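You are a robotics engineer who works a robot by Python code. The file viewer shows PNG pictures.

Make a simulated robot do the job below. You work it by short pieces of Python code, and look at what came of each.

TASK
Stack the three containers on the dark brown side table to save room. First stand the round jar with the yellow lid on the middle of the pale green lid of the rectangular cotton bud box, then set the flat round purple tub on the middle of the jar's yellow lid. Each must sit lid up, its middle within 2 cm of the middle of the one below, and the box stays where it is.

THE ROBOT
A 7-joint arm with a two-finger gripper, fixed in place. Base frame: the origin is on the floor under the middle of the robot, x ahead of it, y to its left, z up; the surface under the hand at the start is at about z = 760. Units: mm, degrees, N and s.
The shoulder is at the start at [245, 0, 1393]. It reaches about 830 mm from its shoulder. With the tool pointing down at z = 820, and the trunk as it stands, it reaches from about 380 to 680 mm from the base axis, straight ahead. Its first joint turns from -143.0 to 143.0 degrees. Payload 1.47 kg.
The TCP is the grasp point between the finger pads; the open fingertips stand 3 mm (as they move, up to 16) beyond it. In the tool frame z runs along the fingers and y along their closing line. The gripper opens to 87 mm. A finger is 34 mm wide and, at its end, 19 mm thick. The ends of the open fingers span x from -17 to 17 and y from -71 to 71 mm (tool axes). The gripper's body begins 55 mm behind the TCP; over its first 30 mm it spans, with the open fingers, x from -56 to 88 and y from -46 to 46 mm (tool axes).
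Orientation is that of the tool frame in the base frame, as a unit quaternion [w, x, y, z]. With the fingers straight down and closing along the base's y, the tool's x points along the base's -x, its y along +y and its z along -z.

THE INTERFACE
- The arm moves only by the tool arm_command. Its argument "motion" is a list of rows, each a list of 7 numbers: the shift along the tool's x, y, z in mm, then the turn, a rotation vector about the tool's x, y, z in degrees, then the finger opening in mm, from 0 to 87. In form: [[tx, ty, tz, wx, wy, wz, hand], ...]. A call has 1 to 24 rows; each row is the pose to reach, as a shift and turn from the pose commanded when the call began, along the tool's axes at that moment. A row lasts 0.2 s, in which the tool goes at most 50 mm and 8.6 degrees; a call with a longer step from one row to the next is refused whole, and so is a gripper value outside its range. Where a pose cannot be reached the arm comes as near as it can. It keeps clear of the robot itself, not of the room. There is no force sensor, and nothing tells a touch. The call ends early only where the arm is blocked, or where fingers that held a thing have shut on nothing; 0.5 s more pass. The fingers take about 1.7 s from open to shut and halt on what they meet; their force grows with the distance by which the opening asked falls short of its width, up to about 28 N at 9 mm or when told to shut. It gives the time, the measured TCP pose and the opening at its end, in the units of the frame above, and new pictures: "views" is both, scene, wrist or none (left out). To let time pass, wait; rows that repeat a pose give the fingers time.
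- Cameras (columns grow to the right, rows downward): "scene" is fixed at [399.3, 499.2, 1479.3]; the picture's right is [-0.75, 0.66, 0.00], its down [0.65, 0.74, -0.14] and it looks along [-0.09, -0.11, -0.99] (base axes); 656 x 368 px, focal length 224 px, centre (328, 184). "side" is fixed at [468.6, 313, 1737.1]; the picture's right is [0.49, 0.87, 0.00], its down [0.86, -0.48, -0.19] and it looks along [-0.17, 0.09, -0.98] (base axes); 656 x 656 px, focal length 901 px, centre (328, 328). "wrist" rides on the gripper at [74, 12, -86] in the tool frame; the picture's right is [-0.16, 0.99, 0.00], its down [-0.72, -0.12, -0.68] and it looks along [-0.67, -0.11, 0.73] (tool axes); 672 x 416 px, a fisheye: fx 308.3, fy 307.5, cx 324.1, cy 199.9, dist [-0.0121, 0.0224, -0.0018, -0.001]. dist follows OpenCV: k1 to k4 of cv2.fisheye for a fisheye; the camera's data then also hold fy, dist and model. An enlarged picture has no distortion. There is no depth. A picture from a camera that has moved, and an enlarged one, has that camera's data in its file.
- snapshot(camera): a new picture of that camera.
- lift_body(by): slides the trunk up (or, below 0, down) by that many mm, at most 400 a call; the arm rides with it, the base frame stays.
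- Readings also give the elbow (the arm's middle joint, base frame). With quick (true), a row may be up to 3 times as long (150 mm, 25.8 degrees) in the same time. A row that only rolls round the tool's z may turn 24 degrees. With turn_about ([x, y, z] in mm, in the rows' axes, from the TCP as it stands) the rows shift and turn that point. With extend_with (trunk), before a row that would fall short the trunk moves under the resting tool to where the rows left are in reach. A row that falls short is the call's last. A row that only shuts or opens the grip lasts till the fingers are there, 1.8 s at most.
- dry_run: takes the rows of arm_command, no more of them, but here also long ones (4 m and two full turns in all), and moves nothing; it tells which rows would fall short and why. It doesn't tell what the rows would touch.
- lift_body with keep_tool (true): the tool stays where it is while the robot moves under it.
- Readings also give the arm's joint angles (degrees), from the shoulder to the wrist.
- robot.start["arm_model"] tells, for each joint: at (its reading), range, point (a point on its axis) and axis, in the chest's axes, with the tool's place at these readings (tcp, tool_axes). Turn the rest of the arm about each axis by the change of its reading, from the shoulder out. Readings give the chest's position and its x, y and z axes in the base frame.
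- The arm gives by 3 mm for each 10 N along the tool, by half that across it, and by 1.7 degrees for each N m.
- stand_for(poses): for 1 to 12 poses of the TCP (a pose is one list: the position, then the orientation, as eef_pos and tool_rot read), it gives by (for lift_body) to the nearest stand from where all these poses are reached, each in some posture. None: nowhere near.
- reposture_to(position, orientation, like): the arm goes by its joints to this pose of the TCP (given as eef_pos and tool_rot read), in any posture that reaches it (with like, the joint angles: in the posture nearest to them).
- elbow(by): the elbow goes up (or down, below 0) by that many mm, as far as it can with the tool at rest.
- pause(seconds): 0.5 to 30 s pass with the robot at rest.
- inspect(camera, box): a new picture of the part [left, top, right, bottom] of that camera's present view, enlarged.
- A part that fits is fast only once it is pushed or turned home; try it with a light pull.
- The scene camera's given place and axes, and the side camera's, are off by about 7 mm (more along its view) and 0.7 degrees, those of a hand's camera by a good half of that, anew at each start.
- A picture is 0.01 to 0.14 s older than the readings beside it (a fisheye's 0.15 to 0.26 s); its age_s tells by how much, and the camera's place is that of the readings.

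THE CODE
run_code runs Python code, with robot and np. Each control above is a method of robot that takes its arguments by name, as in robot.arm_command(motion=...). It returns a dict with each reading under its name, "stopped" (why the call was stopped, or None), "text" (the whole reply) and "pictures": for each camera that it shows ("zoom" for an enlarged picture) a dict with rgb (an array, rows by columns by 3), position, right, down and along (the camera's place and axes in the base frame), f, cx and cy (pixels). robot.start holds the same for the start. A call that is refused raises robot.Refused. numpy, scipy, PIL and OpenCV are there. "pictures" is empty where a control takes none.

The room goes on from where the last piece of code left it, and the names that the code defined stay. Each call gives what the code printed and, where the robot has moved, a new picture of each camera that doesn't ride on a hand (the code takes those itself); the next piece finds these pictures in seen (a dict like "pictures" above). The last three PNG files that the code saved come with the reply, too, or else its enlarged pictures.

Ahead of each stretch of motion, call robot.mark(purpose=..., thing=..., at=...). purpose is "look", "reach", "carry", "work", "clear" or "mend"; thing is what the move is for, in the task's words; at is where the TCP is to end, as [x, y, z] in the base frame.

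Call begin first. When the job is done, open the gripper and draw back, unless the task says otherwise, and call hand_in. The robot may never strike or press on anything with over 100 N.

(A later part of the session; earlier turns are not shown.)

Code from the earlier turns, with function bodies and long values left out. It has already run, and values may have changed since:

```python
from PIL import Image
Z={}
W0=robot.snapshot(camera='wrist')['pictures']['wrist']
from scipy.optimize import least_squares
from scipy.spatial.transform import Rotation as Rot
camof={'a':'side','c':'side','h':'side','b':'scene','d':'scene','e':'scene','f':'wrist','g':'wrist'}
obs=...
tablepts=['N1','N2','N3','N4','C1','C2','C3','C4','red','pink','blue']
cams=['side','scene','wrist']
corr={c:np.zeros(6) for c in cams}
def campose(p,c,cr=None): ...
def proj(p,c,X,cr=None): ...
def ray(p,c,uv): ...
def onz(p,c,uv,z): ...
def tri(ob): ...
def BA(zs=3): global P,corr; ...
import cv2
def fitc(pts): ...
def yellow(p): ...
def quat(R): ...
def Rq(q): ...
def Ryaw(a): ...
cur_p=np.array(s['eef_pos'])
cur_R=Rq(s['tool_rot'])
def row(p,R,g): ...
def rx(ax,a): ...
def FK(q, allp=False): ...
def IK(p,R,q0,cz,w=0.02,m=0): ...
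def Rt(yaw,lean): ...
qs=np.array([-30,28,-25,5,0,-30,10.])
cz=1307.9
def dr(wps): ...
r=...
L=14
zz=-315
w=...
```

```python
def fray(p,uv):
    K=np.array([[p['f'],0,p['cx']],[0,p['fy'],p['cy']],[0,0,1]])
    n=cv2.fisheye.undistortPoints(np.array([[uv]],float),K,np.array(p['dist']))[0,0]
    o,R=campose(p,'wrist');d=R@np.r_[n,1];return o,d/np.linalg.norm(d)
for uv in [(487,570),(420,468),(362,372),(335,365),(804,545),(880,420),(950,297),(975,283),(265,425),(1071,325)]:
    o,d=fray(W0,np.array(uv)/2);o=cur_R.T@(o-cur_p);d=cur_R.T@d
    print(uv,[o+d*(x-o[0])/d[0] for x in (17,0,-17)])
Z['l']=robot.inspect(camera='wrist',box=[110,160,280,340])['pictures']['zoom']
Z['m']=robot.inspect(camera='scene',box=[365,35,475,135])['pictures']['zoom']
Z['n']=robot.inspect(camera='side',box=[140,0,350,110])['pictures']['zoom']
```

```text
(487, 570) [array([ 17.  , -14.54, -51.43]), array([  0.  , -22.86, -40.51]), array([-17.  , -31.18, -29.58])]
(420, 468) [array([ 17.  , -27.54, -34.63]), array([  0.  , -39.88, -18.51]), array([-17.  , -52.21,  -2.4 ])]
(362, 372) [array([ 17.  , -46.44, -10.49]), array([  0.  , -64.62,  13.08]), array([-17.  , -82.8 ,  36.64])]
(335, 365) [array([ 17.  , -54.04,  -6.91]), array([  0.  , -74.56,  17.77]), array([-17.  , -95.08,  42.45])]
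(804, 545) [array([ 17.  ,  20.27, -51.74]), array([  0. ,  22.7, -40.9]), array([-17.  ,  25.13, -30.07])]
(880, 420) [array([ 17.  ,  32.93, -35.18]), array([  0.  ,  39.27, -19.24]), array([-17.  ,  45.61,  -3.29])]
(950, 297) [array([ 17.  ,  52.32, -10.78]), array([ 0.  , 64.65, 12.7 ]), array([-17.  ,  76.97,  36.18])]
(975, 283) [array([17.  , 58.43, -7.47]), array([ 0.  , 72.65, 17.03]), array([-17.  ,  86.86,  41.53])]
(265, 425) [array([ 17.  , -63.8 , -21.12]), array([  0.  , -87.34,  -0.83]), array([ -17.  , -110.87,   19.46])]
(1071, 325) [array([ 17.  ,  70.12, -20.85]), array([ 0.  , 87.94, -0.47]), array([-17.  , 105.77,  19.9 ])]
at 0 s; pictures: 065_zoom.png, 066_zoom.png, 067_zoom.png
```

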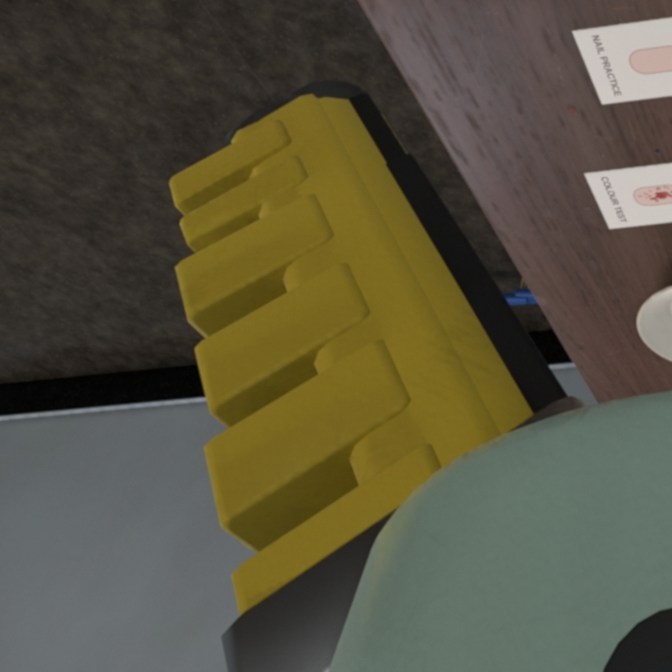

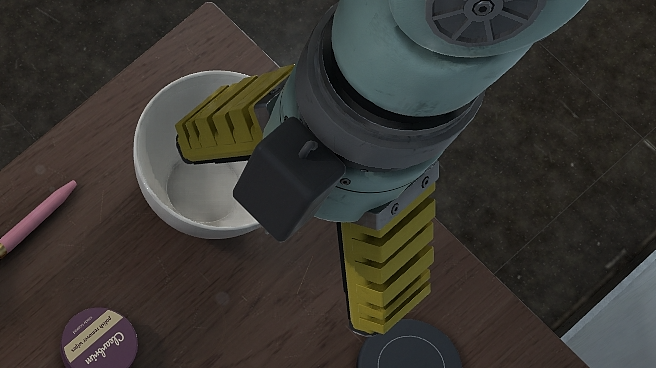

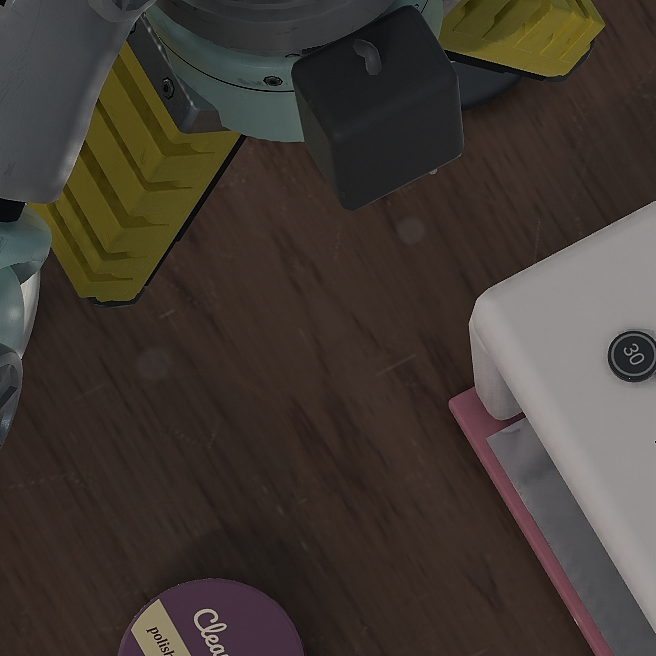

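```python
for L in [10,11,12,13]:
  for zz in [-270,-290,-310]:
   for ya in [53,35]:
    w=[(260,470,-235,15,3),(420,455,-238,35,7),(568,426,-240,53,L),(573.6,433.8,zz,53,L),(570,430,zz+42,53,L),(433.6,413.6,zz+42,ya,L),(433.6,413.6,zz+26,ya,L)]
    r=dr(w);print(L,zz,ya,r['text'][:130])
from scipy.interpolate import PchipInterpolator
def sync(r):
    global cur_p,cur_R,last
    last=r;cur_p=np.array(r['eef_pos']);cur_R=Rq(r['tool_rot'])
def path(wps,g0,step=35,n=None):
    # wps: (pos,R,grip); smooth rows through them, eased at both ends
    K=np.array([[0,0,0,0,0,0,g0]]+[row(*w) for w in wps])
    d=np.maximum(np.linalg.norm(np.diff(K[:,:3],axis=0),axis=1),6*np.linalg.norm(np.diff(K[:,3:6],axis=0),axis=1))+1e-3
    S=np.r_[0,np.cumsum(d)];f=PchipInterpolator(S,K)
    if n is None: n=int(min(24,max(3,np.ceil(S[-1]*1.4/step))))
    t=np.arange(1,n+1)/n;u=0.25*t+0.75*(3*t**2-2*t**3)
    out=f(u*S[-1]);out[:,6]=np.clip(out[:,6],0,87)
    return out.tolist()
def go(wps,g0,views='wrist',**k):
    global cur_p,cur_R,last
    rows=path(wps,g0,**k);t=robot.dry_run(motion=rows)['text']
    if 'every row' not in t: print('NOT RUN',t);return None
    r=robot.arm_command(motion=rows,views=views);last=r
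    print(r['text'])
    if r['stopped']: sync(r)
    else: cur_p=np.array(wps[-1][0],float);cur_R=wps[-1][1]
    return r
```

```text
10 -270 53 would fall short: row 6, 7 (row 6: joint 3, 6 at its end (1 is at the shoulder); short by 22.0 mm and 0.0 degrees; the last pose i
10 -270 35 would fall short: row 6, 7 (row 6: joint 3, 6 at its end (1 is at the shoulder); short by 19.0 mm and 2.0 degrees; the last pose i
10 -290 53 would fall short: row 6 (row 6: joint 3, 6 at its end (1 is at the shoulder); short by 8.0 mm and 0.0 degrees; another posture of 
10 -290 35 would fall short: row 6 (row 6: joint 3, 6 at its end (1 is at the shoulder); short by 6.0 mm and 1.0 degrees; another posture of 
10 -310 53 every row is in reach
10 -310 35 every row is in reach
11 -270 53 would fall short: row 6, 7 (row 6: joint 3, 6 at its end (1 is at the shoulder); short by 24.0 mm and 0.0 degrees; the last pose i
11 -270 35 would fall short: row 6, 7 (row 6: joint 3, 6 at its end (1 is at the shoulder); short by 21.0 mm and 3.0 degrees; the last pose i
11 -290 53 would fall short: row 6 (row 6: joint 3, 6 at its end (1 is at the shoulder); short by 8.0 mm and 0.0 degrees; another posture of 
11 -290 35 would fall short: row 6 (row 6: joint 3, 6 at its end (1 is at the shoulder); short by 6.0 mm and 1.0 degrees; another posture of 
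11 -310 53 every row is in reach
11 -310 35 every row is in reach
12 -270 53 would fall short: row 6, 7 (row 6: joint 3, 6 at its end (1 is at the shoulder); short by 25.0 mm and 0.0 degrees; the last pose i
12 -270 35 would fall short: row 6, 7 (row 6: joint 3, 6 at its end (1 is at the shoulder); short by 24.0 mm and 3.0 degrees; the last pose i
12 -290 53 would fall short: row 6 (row 6: joint 3, 6 at its end (1 is at the shoulder); short by 6.0 mm and 0.0 degrees; another posture of 
12 -290 35 would fall short: row 6 (row 6: joint 3, 6 at its end (1 is at the shoulder); short by 6.0 mm and 1.0 degrees; another posture of 
12 -310 53 every row is in reach
12 -310 35 every row is in reach
13 -270 53 would fall short: row 6, 7 (row 6: joint 3, 6 at its end (1 is at the shoulder); short by 28.0 mm and 0.0 degrees; the last pose i
13 -270 35 would fall short: row 6, 7 (row 6: joint 3, 6 at its end (1 is at the shoulder); short by 25.0 mm and 3.0 degrees; the last pose i
13 -290 53 every row is in reach
13 -290 35 every row is in reach
13 -310 53 every row is in reach
13 -310 35 every row is in reach
at 0 s; pictures: scene, side
```

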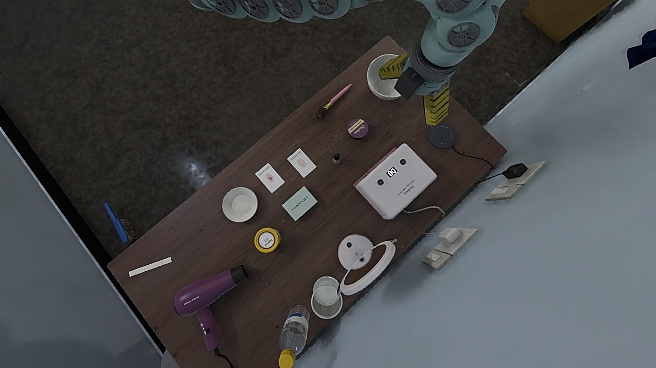

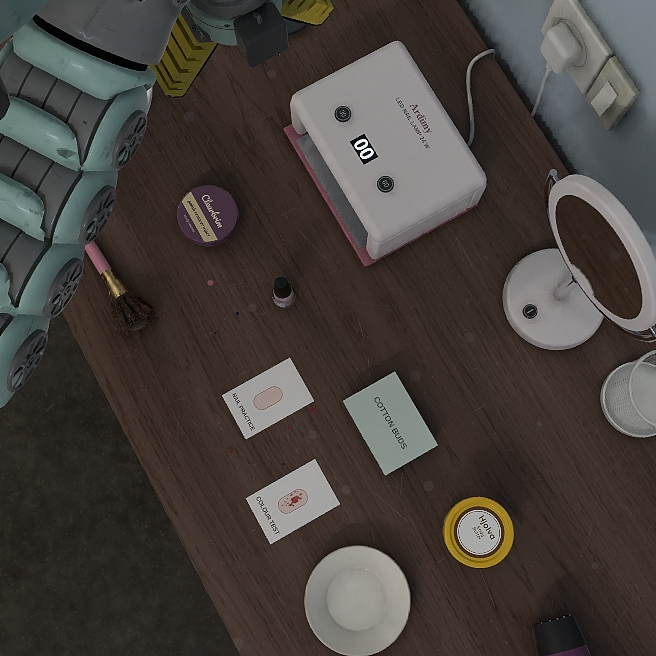

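```python
robot.mark(purpose='reach',thing='round jar with the yellow lid',at=[571.5,431,809])
RJ=Rt(53,12)
r=go([((260,472,cz-235),Rt(15,3),87),((420,455,cz-238),Rt(35,7),87),((562.5,419,cz-240),RJ,87)],87)
if r and not r['stopped']:
    Z['o']=robot.inspect(camera='wrist',box=[200,0,420,140])['pictures']['zoom'];camof['o']='wrist'
    r=robot.lift_body(by=1119-r['chest position'][2]);print(r['text']);sync(r)
    W1=robot.snapshot(camera='wrist')['pictures']['wrist']
    Image.fromarray(Z['o']['rgb']).save('o.png')
    Image.fromarray(W1['rgb']).resize((1344,832),Image.LANCZOS).save('w1.png')
```

```text
time_s: 4.3
eef_pos: [562.8, 419.6, 1066.4]
tool_rot: [0.095, -0.446, 0.889, 0.049]
opening: 86.9
joint angles: [-18.3, 32.8, -23.2, 0.6, 3.7, -28.8, 12.1]
elbow: [466.8, 238.6, 1283.8]
joints allow a turn about the tool's z of: [170.0, -180.0]
trunk travel left (down, up): [-683.0, 557.0]
chest position: [-0.6, -0.8, 1307.5]
chest axes: [[1.0, 0.0, 0.0], [0.0, 1.0, 0.0], [0.0, 0.0, 1.0]]
time_s: 7.7
eef_pos: [562.7, 419.1, 879.3]
tool_rot: [0.096, -0.444, 0.89, 0.047]
opening: 86.9
joint angles: [-18.2, 32.2, -23.3, 1.5, 2.3, -29.5, 12.1]
elbow: [466.5, 234.5, 1090.9]
trunk travel left (down, up): [-494.0, 746.0]
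chest position: [0.2, 0.7, 1118.9]
chest axes: [[1.0, 0.0, 0.0], [0.0, 1.0, 0.0], [0.0, 0.0, 1.0]]
at 8 s; pictures: scene, side, o.png, w1.png
```

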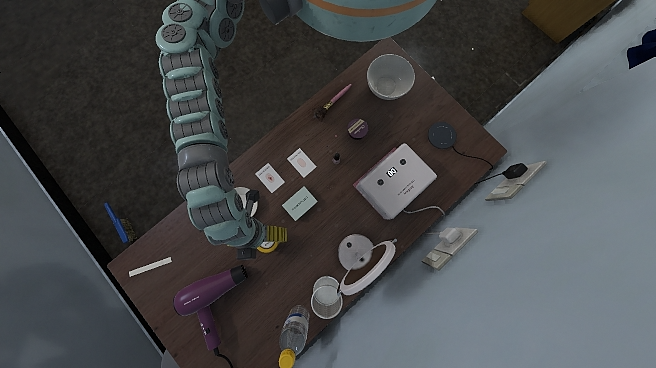

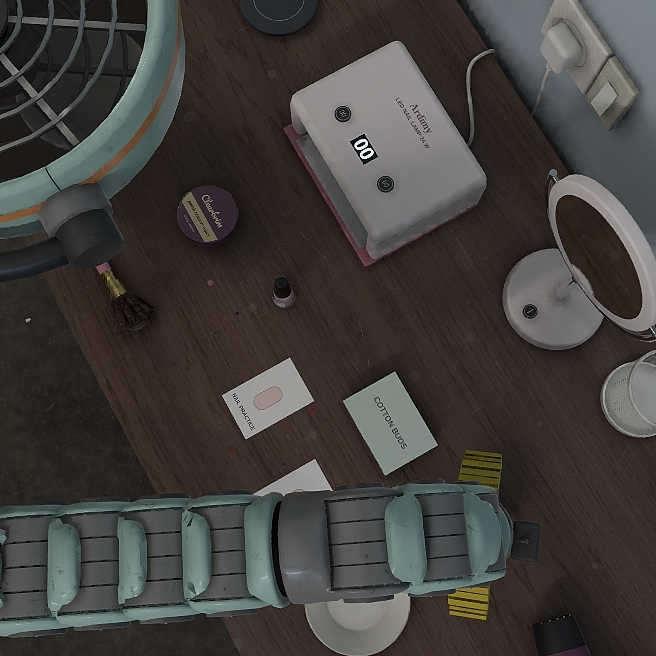

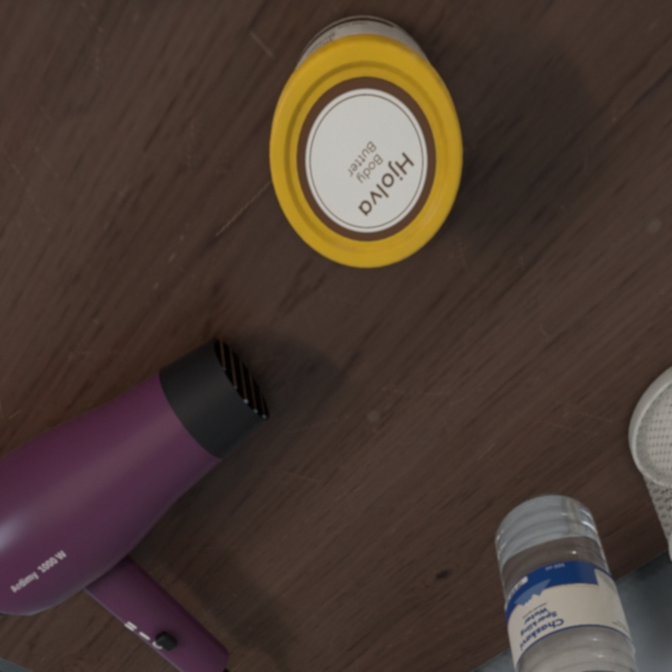

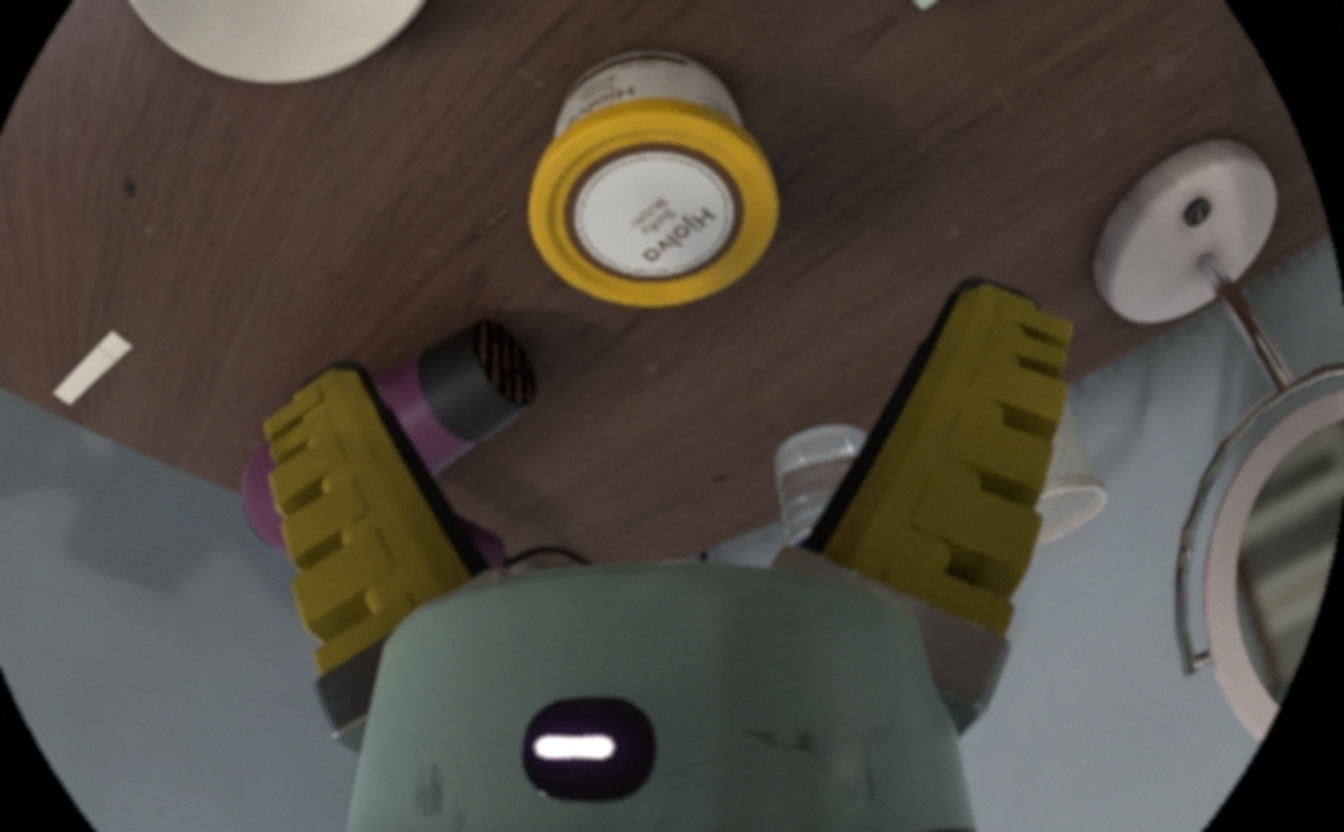

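```python
Z['p']=robot.inspect(camera='wrist',box=[255,18,400,163])['pictures']['zoom'];camof['p']='wrist'
Z['q']=robot.inspect(camera='side',box=[400,435,580,635])['pictures']['zoom'];camof['q']='side'
Z['r']=robot.inspect(camera='scene',box=[205,185,315,270])['pictures']['zoom'];camof['r']='scene'
def label(p,seed):
    h=cv2.cvtColor(p['rgb'],cv2.COLOR_RGB2HSV)
    m=((h[...,1]<70)&(h[...,2]>105)).astype(np.uint8)
    cs,_=cv2.findContours(m,cv2.RETR_EXTERNAL,cv2.CHAIN_APPROX_NONE)
    cs=[c for c in cs if cv2.pointPolygonTest(c,(float(seed[0]),float(seed[1])),False)>0]
    return max(cs,key=cv2.contourArea)[:,0,:]
LB={}
for k in 'ijkop':
    c=label(Z[k],proj(Z[k],camof[k],P['J']));LB[k]=c
    print(k,[fitc([onz(Z[k],camof[k],u,z) for u in c[::4]]) for z in (806,810,814)])
```

```text
i [(array([580.33, 433.45]), np.float64(45.07730900664423)), (array([574.46, 433.55]), np.float64(44.57642713024375)), (array([568.59, 433.65]), np.float64(44.07554525383655))]
j [(array([574.41, 433.59]), np.float64(44.30782652522839)), (array([573.35, 433.98]), np.float64(44.042872201533285)), (array([572.28, 434.38]), np.float64(43.77791787781367))]
k [(array([573.88, 434.44]), np.float64(44.358283595822655)), (array([573.44, 433.91]), np.float64(44.168246081404924)), (array([573.  , 433.39]), np.float64(43.97820856695677))]
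o [(array([576.46, 434.99]), np.float64(45.134411231717166)), (array([575.55, 434.01]), np.float64(44.587046707474215)), (array([574.63, 433.03]), np.float64(44.039682183197804))]
p [(array([573.82, 436.16]), np.float64(45.183914665660424)), (array([571.72, 433.85]), np.float64(43.90328725132493)), (array([569.63, 431.54]), np.float64(42.622659837042434))]
at 8 s; pictures: 099_zoom.png, 100_zoom.png, 101_zoom.png
```

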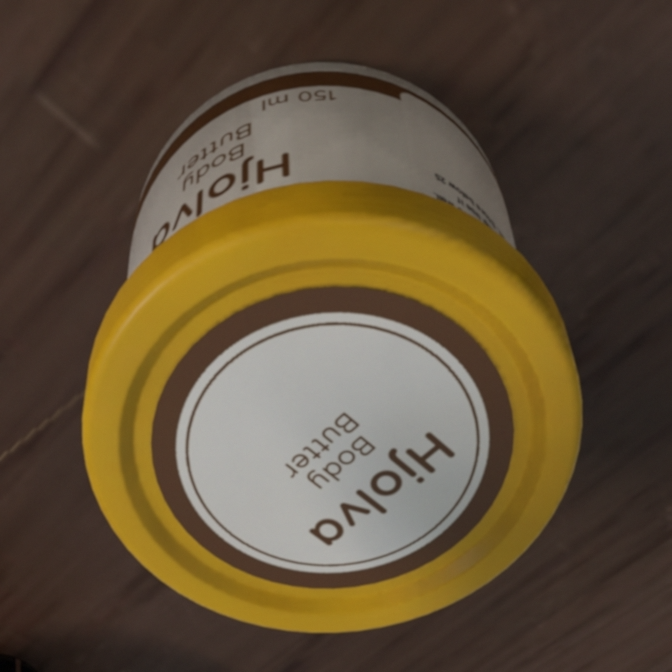

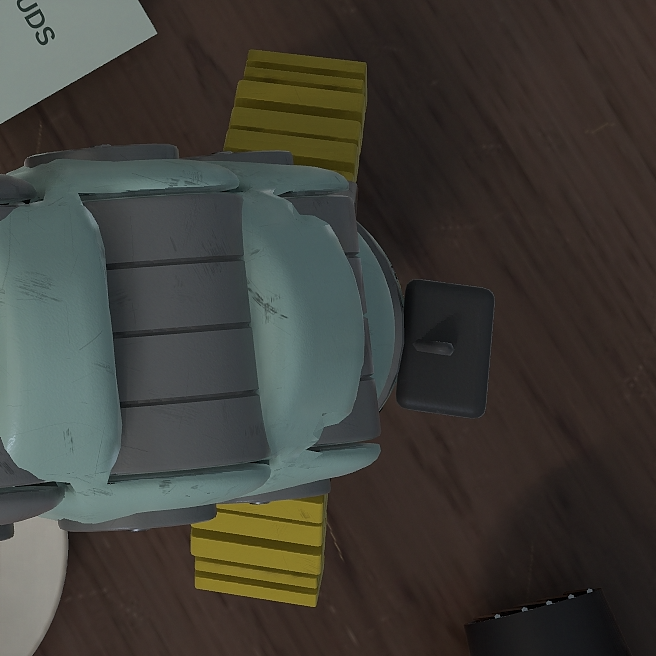

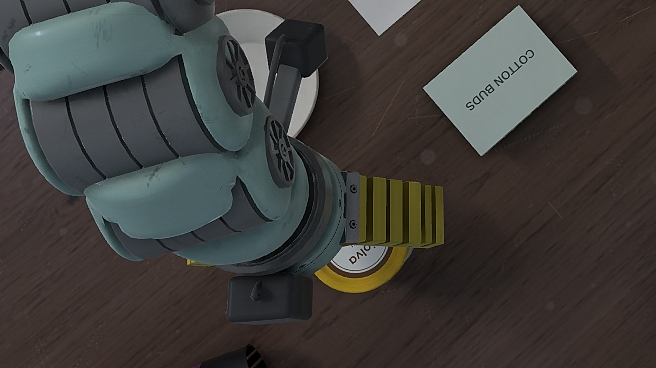

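```python
obs['J']={}
for k in 'ijkop':
    c,d=fitc([onz(Z[k],camof[k],u,810) for u in LB[k][::4]]);obs['J'][k]=tuple(proj(Z[k],camof[k],np.r_[c,810]))
def und(p,uv):
    K=np.array([[p['f'],0,p['cx']],[0,p['fy'],p['cy']],[0,0,1]])
    return cv2.fisheye.undistortPoints(np.array([[uv]],float),K,np.array(p['dist']))[0,0]
Z['w1']=dict(W1,f=500,cx=0,cy=0);camof['w1']='wrist'
fo=[('q',(249,49),1,1),('q',(367,62),-1,1),('q',(195,590),1,-1),('q',(317,607),-1,-1),('r',(443,186),1,1),('r',(443,244),-1,1),
    ('w1',500*und(W1,(131.8,212.3)),1,-1),('w1',500*und(W1,(535.8,161.8)),1,1)]
tp,tR=cur_p.copy(),cur_R.copy()
def BA2():
    global corr,P
    names=list(obs);grp={'f':0,'g':0,'i':0,'o':1,'p':2,'w1':2}
    x0=np.concatenate([np.concatenate([corr[c] for c in cams]),[760],np.concatenate([P[n] for n in names]),np.zeros(18),[17,71,-15]])
    def res(x):
        cr={c:x[6*i:6*i+6] for i,c in enumerate(cams)};nz=x[-21:-3].reshape(3,6)
        def crk(k): return dict(cr,wrist=cr['wrist']+nz[grp[k]]) if k in grp else cr
        r=list((nz/np.array([.5,.5,.5,.15,.15,.15])).ravel())
        for c in cams:
            sg=np.array([4,4,7,.45,.45,.45])*(0.55 if c=='wrist' else 1);r+=list(cr[c]/sg)
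        r.append((x[18]-760)/4)
        for i,n in enumerate(names):
            X=x[19+3*i:22+3*i]
            for k,uv in obs[n].items(): r+=list((proj(Z[k],camof[k],X,crk(k))-uv)/1.0)
            if n in tablepts: r.append((X[2]-x[18])/0.4)
        for k,uv,a,b in fo: r+=list((proj(Z[k],camof[k],tp+tR@(x[-3:]*[a,b,1]),cr)-uv)/2)
        r+=[(x[-3]-17)/1,(x[-2]-71)/1]
        return np.array(r)
    so=least_squares(res,x0);x=so.x
    sd=np.sqrt(np.diag(np.linalg.inv(so.jac.T@so.jac)))
    corr={c:x[6*i:6*i+6] for i,c in enumerate(cams)}
    P={n:x[19+3*i:22+3*i] for i,n in enumerate(names)}
    print('cost',so.cost,'table',x[18],sd[18],'finger',x[-3:]);print(corr);print(x[-21:-3].reshape(3,6))
    for i,n in enumerate(names): print(n,P[n],sd[19+3*i:22+3*i])
BA2()
for k in 'ijkop': print(k,fitc([onz(Z[k],camof[k],u,P['J'][2]) for u in LB[k][::4]]))
for uv in [(487,570),(420,468),(362,372),(340,361),(804,545),(880,420),(950,297),(975,279),(264,425),(1072,324)]:
    o,d=fray(W1,np.array(uv)/2);o=cur_R.T@(o-cur_p);d=cur_R.T@d
    print(uv,[o+d*(x-o[0])/d[0] for x in (17,14)])
```

```text
cost 24.65241226949695 table 758.9605327383547 2.392785450107794 finger [ 16.65  74.46 -13.83]
{'side': array([ 0.89,  2.38, -4.57, -0.13,  0.03,  0.51]), 'scene': array([ 1.7 , -3.63,  3.8 ,  0.12,  0.36,  0.43]), 'wrist': array([-1.8 , -1.91, -4.4 ,  0.37, -0.04,  0.17])}
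[[-0.15  0.05  0.16  0.01 -0.11 -0.03]
 [ 0.43 -0.24 -0.17  0.16  0.18  0.14]
 [-0.08  0.13  0.04 -0.04 -0.02 -0.01]]
N1 [311.93 268.16 758.99] [0.66 0.76 2.42]
N2 [366.98 268.03 759.1 ] [0.63 0.71 2.42]
N3 [312.33 353.28 758.84] [0.61 0.69 2.4 ]
N4 [367.41 352.92 759.03] [0.57 0.65 2.4 ]
C1 [421.98 237.88 758.87] [0.65 0.72 2.43]
C2 [477.13 237.89 759.  ] [0.66 0.7  2.43]
C3 [422.41 323.05 759.03] [0.57 0.63 2.41]
C4 [477.28 322.73 758.98] [0.58 0.62 2.42]
red [374.93 346.29 758.92] [0.57 0.65 2.41]
pink [193.77 316.84 758.85] [0.74 0.82 2.42]
blue [239.53 326.44 758.94] [0.68 0.76 2.41]
B1 [385.02 378.73 784.78] [0.55 0.61 2.39]
B2 [385.26 442.69 784.94] [0.54 0.62 2.36]
B3 [474.96 442.22 785.14] [0.52 0.61 2.41]
B4 [474.94 378.44 784.94] [0.54 0.58 2.43]
J [570.33 430.19 809.32] [0.48 0.55 2.33]
T1 [ 97.77 347.26 783.3 ] [0.85 0.91 2.58]
T2 [102.85 333.39 783.11] [0.85 0.91 2.57]
T3 [161.19 347.15 783.06] [0.75 0.81 2.45]
T4 [155.82 333.13 783.21] [0.76 0.83 2.46]
i (array([570.91, 431.31]), np.float64(44.629925044634334))
j (array([570.3 , 430.22]), np.float64(44.11152334634676))
k (array([570.3 , 430.24]), np.float64(44.2142305557782))
o (array([572.77, 429.71]), np.float64(44.73922220589298))
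p (array([569.97, 430.06]), np.float64(44.257559010093225))
(487, 570) [array([ 17.  , -19.04, -47.99]), array([ 14.  , -20.52, -46.03])]
(420, 468) [array([ 17.  , -33.35, -29.43]), array([ 14.  , -35.54, -26.55])]
(362, 372) [array([ 17.  , -54.26,  -2.64]), array([ 14.  , -57.5 ,   1.58])]
(340, 361) [array([ 17.  , -61.87,   2.48]), array([ 14.  , -65.49,   6.95])]
(804, 545) [array([ 17.  ,  19.1 , -48.45]), array([ 14.  ,  19.52, -46.52])]
(880, 420) [array([ 17.  ,  33.  , -30.32]), array([ 14.  ,  34.12, -27.49])]
(950, 297) [array([17.  , 54.31, -3.56]), array([14.  , 56.5 ,  0.62])]
(975, 279) [array([17.  , 61.62,  1.34]), array([14.  , 64.17,  5.76])]
(264, 425) [array([ 17.  , -73.7 , -14.26]), array([ 14.  , -77.91, -10.63])]
(1072, 324) [array([ 17.  ,  74.06, -14.51]), array([ 14.  ,  77.23, -10.88])]
at 8 s; pictures: none, as the robot has not moved
```

```python
robot.mark(purpose='reach',thing='round jar with the yellow lid',at=[568.7,428.1,806.5])
def grip(g,views='wrist'):
    global last
    r=robot.arm_command(motion=[[0,0,0,0,0,0,g]],views=views);last=r;print(r['text']);return r
def savew(r,name):
    Image.fromarray(r['pictures']['wrist']['rgb']).resize((1344,832),Image.LANCZOS).save(name)
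r=go([((568.7,428.1,806.5),RJ,87)],87,n=6)
if r and not r['stopped']:
    savew(r,'w2.png')
    Z['s']=robot.inspect(camera='wrist',box=[200,60,460,320])['pictures']['zoom'];camof['s']='wrist'
    c=label(Z['s'],proj(Z['s'],'wrist',P['J']));cc=fitc([onz(Z['s'],'wrist',u,P['J'][2]) for u in c[::4]]);print(cc)
    if np.linalg.norm(cc[0]-P['J'][:2])<3:
        r=grip(50);r=robot.snapshot(camera='wrist');savew(r,'w3.png')
```

```text
time_s: 9.3
eef_pos: [567.1, 428.0, 803.8]
tool_rot: [0.091, -0.444, 0.89, 0.047]
opening: 86.9
joint angles: [-31.3, 29.6, -14.8, -0.3, -2.1, -25.3, 8.0]
elbow: [463.9, 254.9, 1045.6]
joints allow a turn about the tool's z of: [180.0, -180.0]
trunk travel left (down, up): [-494.0, 746.0]
chest position: [0.2, 0.7, 1118.9]
chest axes: [[1.0, 0.0, 0.0], [0.0, 1.0, 0.0], [0.0, 0.0, 1.0]]
Traceback (most recent call last):
  File "code17", line 11, in <module>
    c=label(Z['s'],proj(Z['s'],'wrist',P['J']));cc=fitc([onz(Z['s'],'wrist',u,P['J'][2]) for u in c[::4]]);print(cc)
  File "code15", line 9, in label
    return max(cs,key=cv2.contourArea)[:,0,:]
           ~~~^^^^^^^^^^^^^^^^^^^^^^^^
ValueError: max() iterable argument is empty
at 9 s; pictures: scene, side, w2.png
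```

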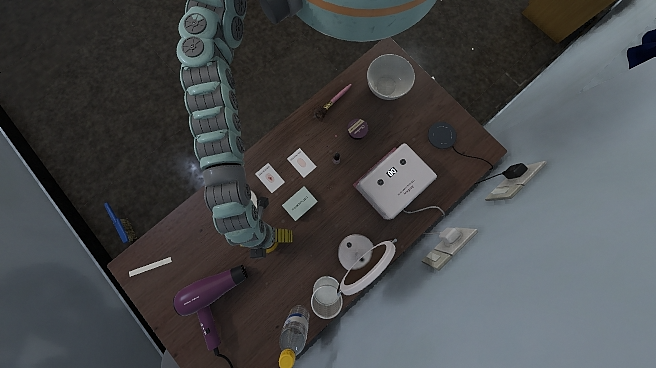

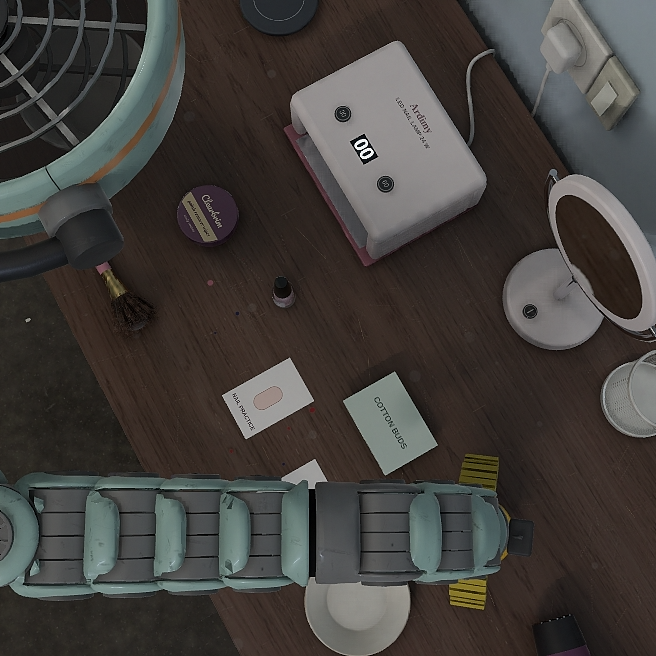

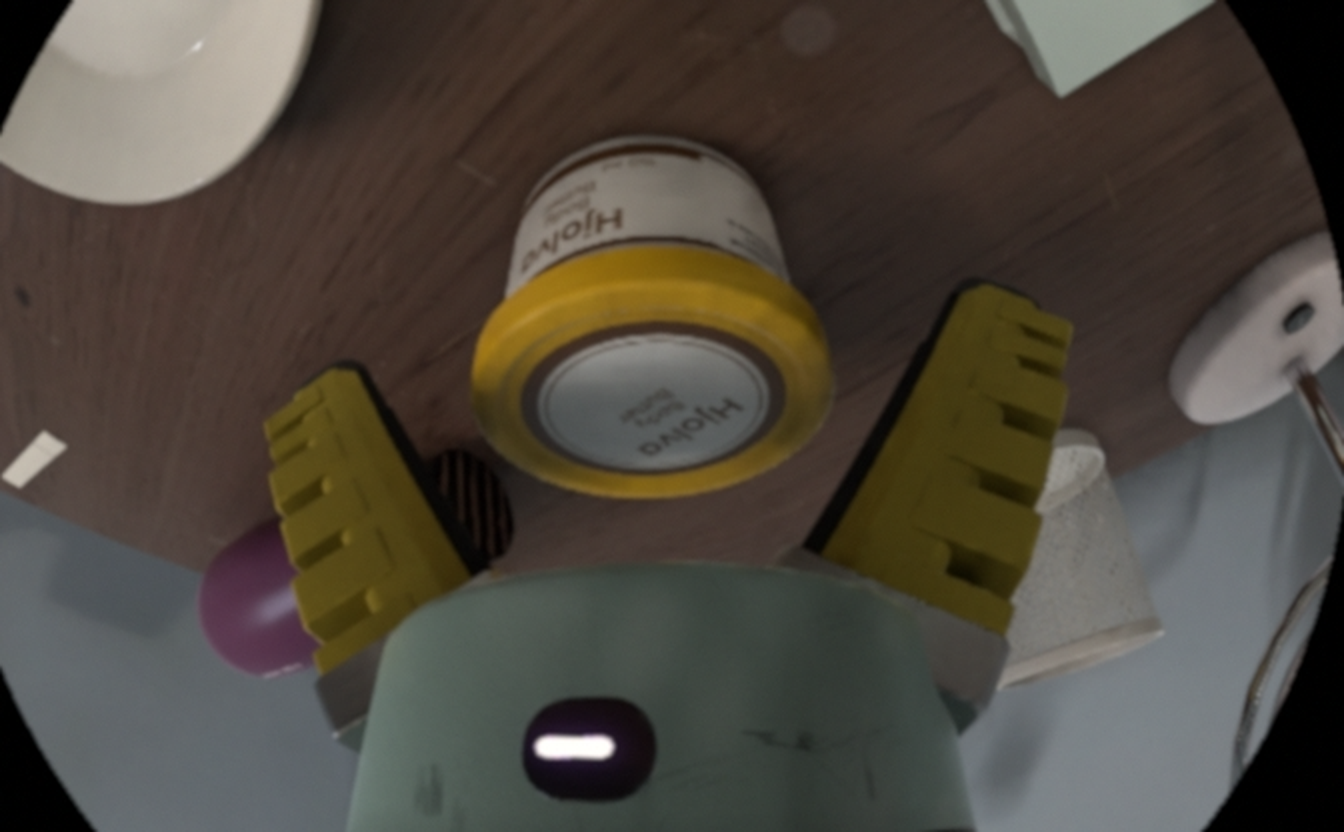

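```python
def fonz(p,uv,z):
    o,d=fray(p,np.array(uv)/2);return o+d*(z-o[2])/d[2]
W2=robot.snapshot(camera='wrist')['pictures']['wrist']
print(fitc([fonz(W2,u,P['J'][2]) for u in [(538,402),(770,396),(655,334),(655,470)]]))
r=grip(52);r=robot.snapshot(camera='wrist');W3=r['pictures']['wrist'];savew(r,'w3.png')
```

```text
(array([569.48, 429.42]), np.float64(44.532008879336445))
time_s: 11.0
eef_pos: [567.9, 428.8, 805.6]
tool_rot: [0.091, -0.444, 0.89, 0.047]
opening: 71.2
joint angles: [-31.8, 29.6, -14.4, -0.2, -2.0, -25.4, 7.8]
elbow: [462.9, 257.2, 1047.2]
joints allow a turn about the tool's z of: [180.0, -180.0]
trunk travel left (down, up): [-494.0, 746.0]
chest position: [0.1, 0.6, 1118.9]
chest axes: [[1.0, 0.0, -0.0002], [0.0, 1.0, -0.0001], [0.0002, 0.0001, 1.0]]
at 11 s; pictures: scene, side, w3.png
```

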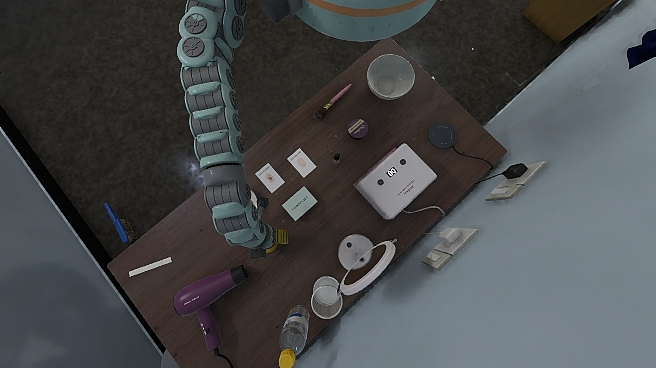

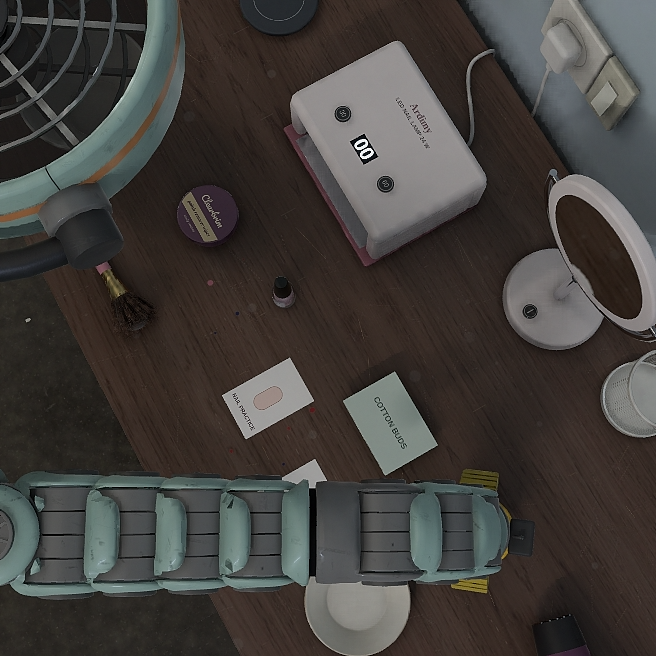

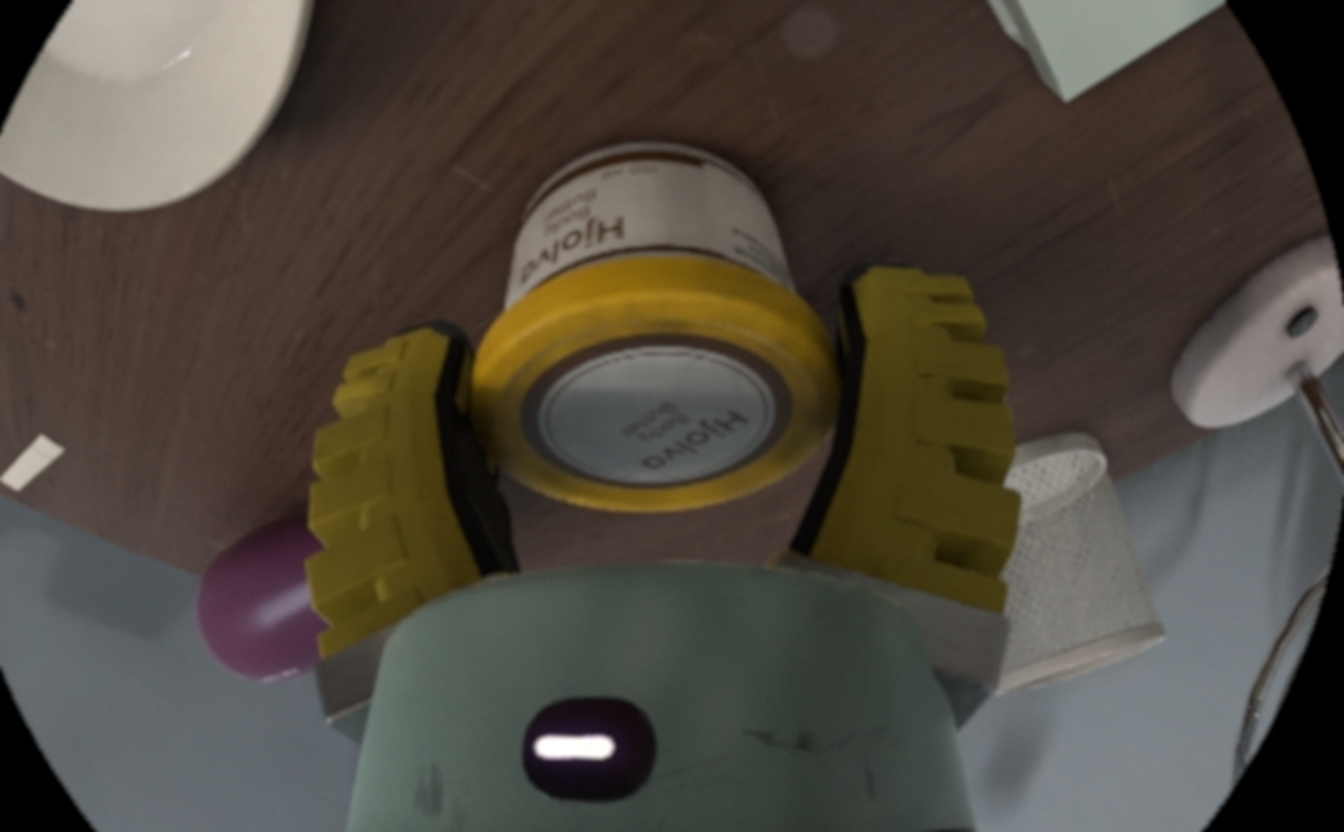

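```python
Z['t']=robot.inspect(camera='wrist',box=[200,60,460,320])['pictures']['zoom'];camof['t']='wrist'
Image.fromarray(np.hstack([Z['s']['rgb'],Z['t']['rgb']])).save('st.png')
```

```text
at 11 s; pictures: st.png
```

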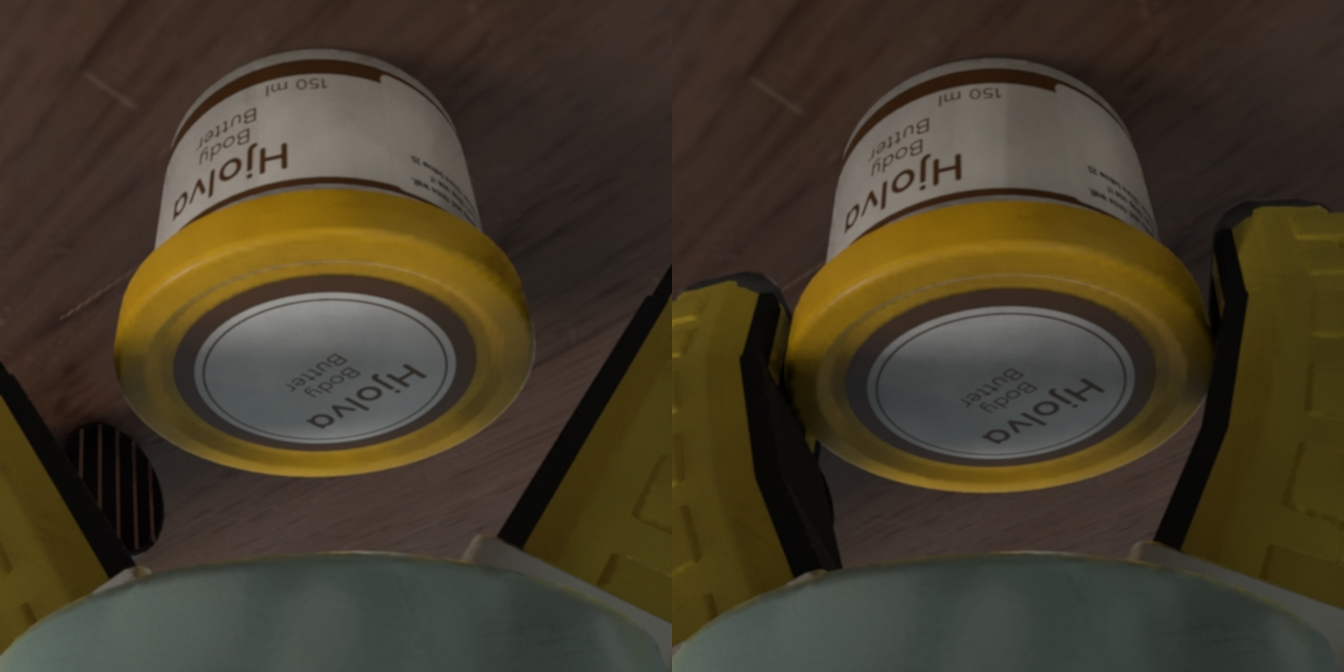

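```python
ZT=759.0
JC=fitc([onz(Z['s'],'wrist',u,P['J'][2]) for u in [(194,372),(457,362),(330,292),(322,442)]]);print(JC);JC=JC[0]
print('base',fitc([onz(Z['s'],'wrist',u,ZT+1.5) for u in [(173,142),(205,91),(250,62),(320,48),(390,64),(430,95),(455,130)]]))
def oncyl(p,uv,c,rad):
    o,d=ray(p,'wrist',uv);e=o[:2]-c;a=d[:2]@d[:2];b=e@d[:2];D=b*b-a*(e@e-rad**2)
    return None if D<0 else o+d*(-b-np.sqrt(D))/a
def gray(p):
    g=cv2.cvtColor(p['rgb'],cv2.COLOR_RGB2GRAY).astype(np.float32)
    return np.clip(128+200*(cv2.GaussianBlur(g,(0,0),1)/cv2.GaussianBlur(g,(0,0),10)-1),0,255).astype(np.uint8)
g0=gray(Z['s']);m1=np.zeros_like(g0);m2=m1.copy()
cv2.fillPoly(m1,[np.array([(180,160),(260,80),(385,70),(450,160),(440,190),(300,172),(180,215)])],255)
cv2.ellipse(m2,(325,370),(112,64),0,0,360,255,-1)
F2=[];F3=[]
for u in cv2.goodFeaturesToTrack(g0,40,0.1,7,mask=m1)[:,0]:
    X=oncyl(Z['s'],u,JC,32.5)
    if X is not None: F2.append(u);F3.append(X)
for u in cv2.goodFeaturesToTrack(g0,30,0.1,7,mask=m2)[:,0]:
    F2.append(u);F3.append(onz(Z['s'],'wrist',u,P['J'][2]))
F2=np.array(F2,np.float32);F3=np.array(F3)-np.r_[JC,ZT]
def jarpose(p,guess):
    u,st,_=cv2.calcOpticalFlowPyrLK(g0,gray(p),F2,F2+np.float32([3,11]),winSize=(21,21),maxLevel=2,flags=cv2.OPTFLOW_USE_INITIAL_FLOW)
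    ok=st[:,0]>0
    f=lambda x:(proj(p,'wrist',Rot.from_rotvec(np.radians(x[3:])).apply(F3[ok])+x[:3])-u[ok]).ravel()
    so=least_squares(f,least_squares(f,np.r_[guess,0,0,0]).x,loss='cauchy');print('jar base',so.x,'res',np.median(abs(so.fun)),ok.sum());return so.x
jp=jarpose(Z['t'],np.r_[JC,ZT])
BC=np.mean([P[k] for k in ['B1','B2','B3','B4']],0);print(BC)
wp=[((566,426,835),RJ,52),((545,424,851),RJ,52),((460,412,851),RJ,52),((428.5,408.5,846),RJ,52)]
print(robot.dry_run(motion=path(wp,52,step=22))['text'])
```

```text
(array([569.12, 429.18]), np.float64(43.838637936562385))
base (array([568.7 , 428.68]), np.float64(60.36843090714169))
jar base [569.4  429.96 761.74   0.32  -0.67   0.23] res 0.05915986292188791 70
[430.05 410.52 784.95]
every row is in reach
at 11 s; pictures: scene, side
```

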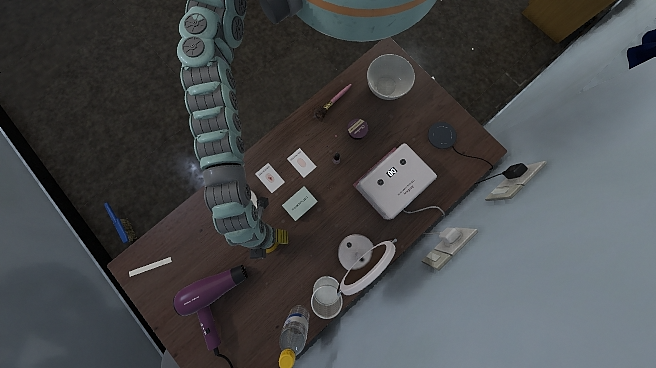

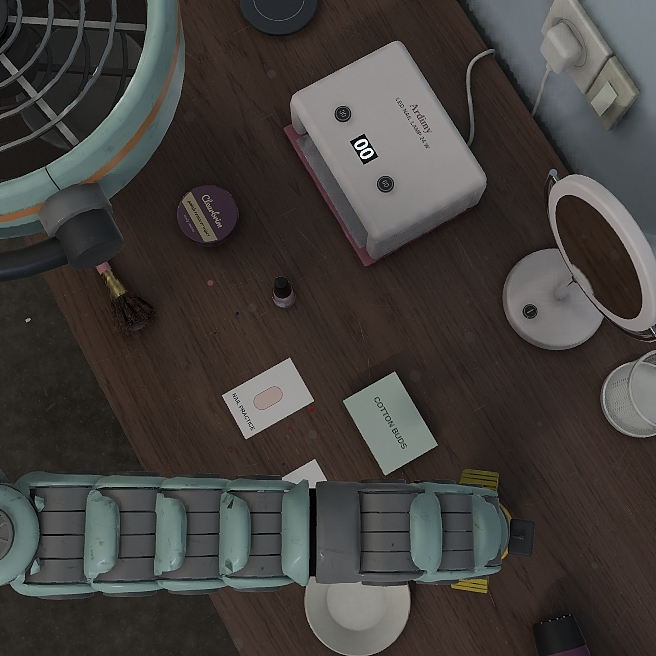

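```python
robot.mark(purpose='carry',thing='round jar with the yellow lid',at=[428.5,409,828.5])
wp[-1]=((428.5,409,846),RJ,52)
r=go(wp,52,step=22)
savew(r,'w4.png');W4=r['pictures']['wrist']
Z['u']=robot.inspect(camera='wrist',box=[200,60,460,320])['pictures']['zoom'];camof['u']='wrist'
jp=jarpose(Z['u'],np.array(r['eef_pos'])-[0,0,44])
Z['v']=robot.inspect(camera='wrist',box=[190,20,470,260])['pictures']['zoom'];camof['v']='wrist'
im=Z['v']['rgb'].copy()
for k in ['B1','B2','B3','B4']:
    u=proj(Z['v'],'wrist',P[k]);print(k,u);cv2.circle(im,tuple(int(x) for x in u),3,(255,0,0),1)
Image.fromarray(im).save('v.png')
```

```text
time_s: 14.5
eef_pos: [428.3, 410.6, 846.8]
tool_rot: [0.092, -0.442, 0.891, 0.048]
opening: 71.2
joint angles: [-32.8, 15.5, -34.9, 18.0, -55.2, -38.8, 1.4]
elbow: [313.7, 252.6, 995.9]
joints allow a turn about the tool's z of: [170.0, -170.0]
trunk travel left (down, up): [-494.0, 746.0]
chest position: [1.0, -0.3, 1119.9]
chest axes: [[1.0, 0.0, -0.0002], [0.0, 1.0, -0.0002], [0.0002, 0.0002, 1.0]]
jar base [430.36 411.12 803.14   0.68  -1.1   -0.01] res 0.047893794923226096 70
B1 [356.72  42.79]
B2 [533.34 254.18]
B3 [290.84 434.28]
B4 [114.4  331.04]
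at 15 s; pictures: scene, side, w4.png, v.png
```

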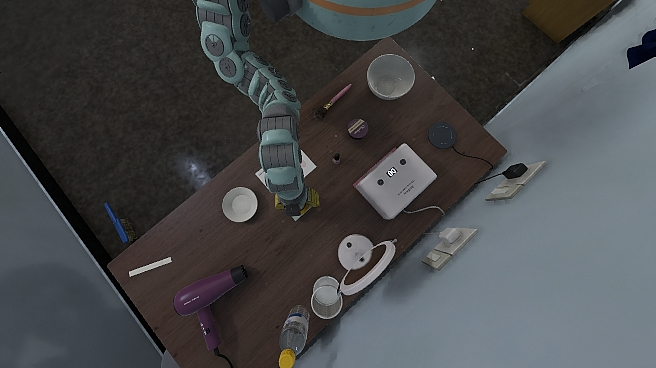

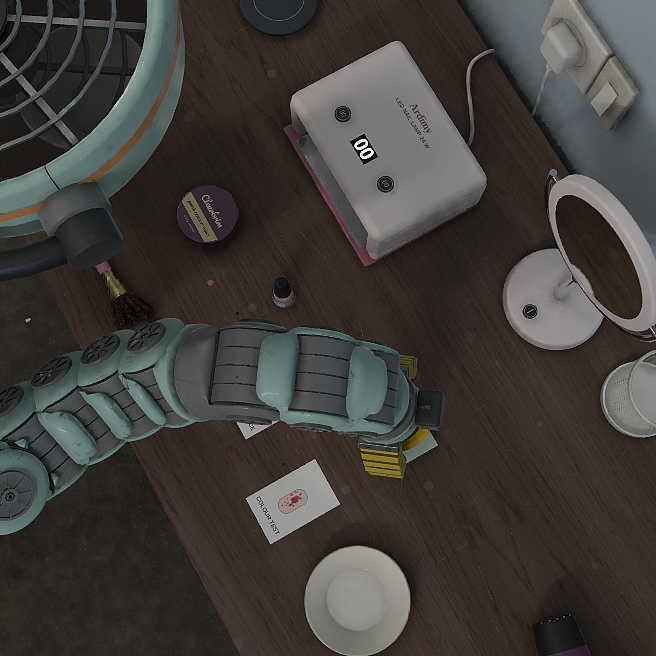

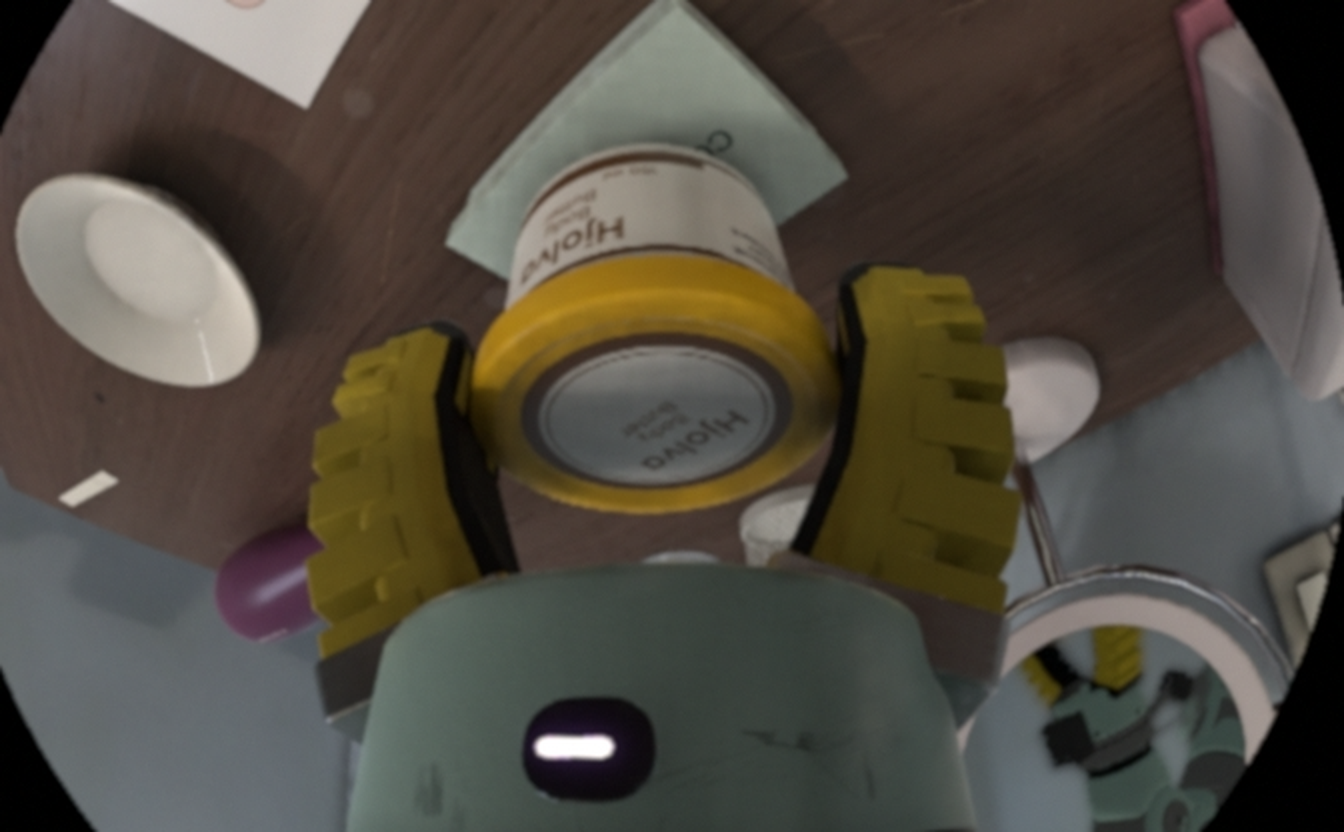

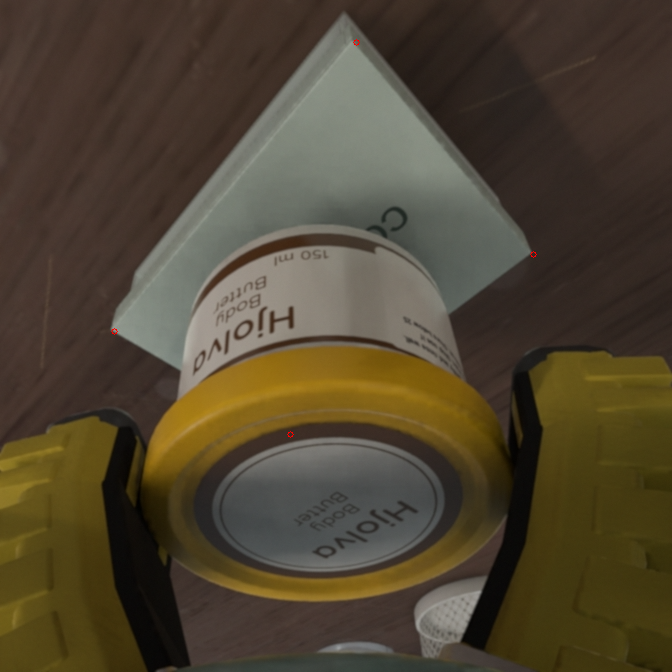

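```python
r=go([((428.3,408.3,827.5),Rt(53,11.3),52)],52,n=4)
Z['u']=robot.inspect(camera='wrist',box=[200,60,460,320])['pictures']['zoom']
jp=jarpose(Z['u'],np.array(r['eef_pos'])-[0,0,44])
Z['v']=robot.inspect(camera='wrist',box=[190,20,470,260])['pictures']['zoom']
im=Z['v']['rgb'].copy()
for k in ['B1','B2','B3','B4']:
    u=proj(Z['v'],'wrist',P[k]);print(k,u);cv2.circle(im,tuple(int(x) for x in u),3,(255,0,0),1)
Image.fromarray(im).save('v.png')
```

```text
time_s: 15.9
eef_pos: [427.3, 410.1, 829.2]
tool_rot: [0.087, -0.443, 0.891, 0.045]
opening: 71.2
joint angles: [-36.4, 15.1, -31.9, 18.7, -52.3, -38.6, 0.7]
elbow: [313.4, 253.8, 981.3]
joints allow a turn about the tool's z of: [170.0, -170.0]
trunk travel left (down, up): [-494.0, 746.0]
chest position: [-0.4, -0.1, 1119.2]
chest axes: [[1.0, 0.0, 0.0001], [0.0, 1.0, 0.0], [-0.0001, 0.0, 1.0]]
jar base [429.16 410.67 785.36   0.31  -0.69   0.05] res 0.05394687556720612 70
B1 [361.47  88.88]
B2 [548.83 303.25]
B3 [289.95 480.48]
B4 [102.31 380.56]
at 16 s; pictures: scene, side, v.png
```

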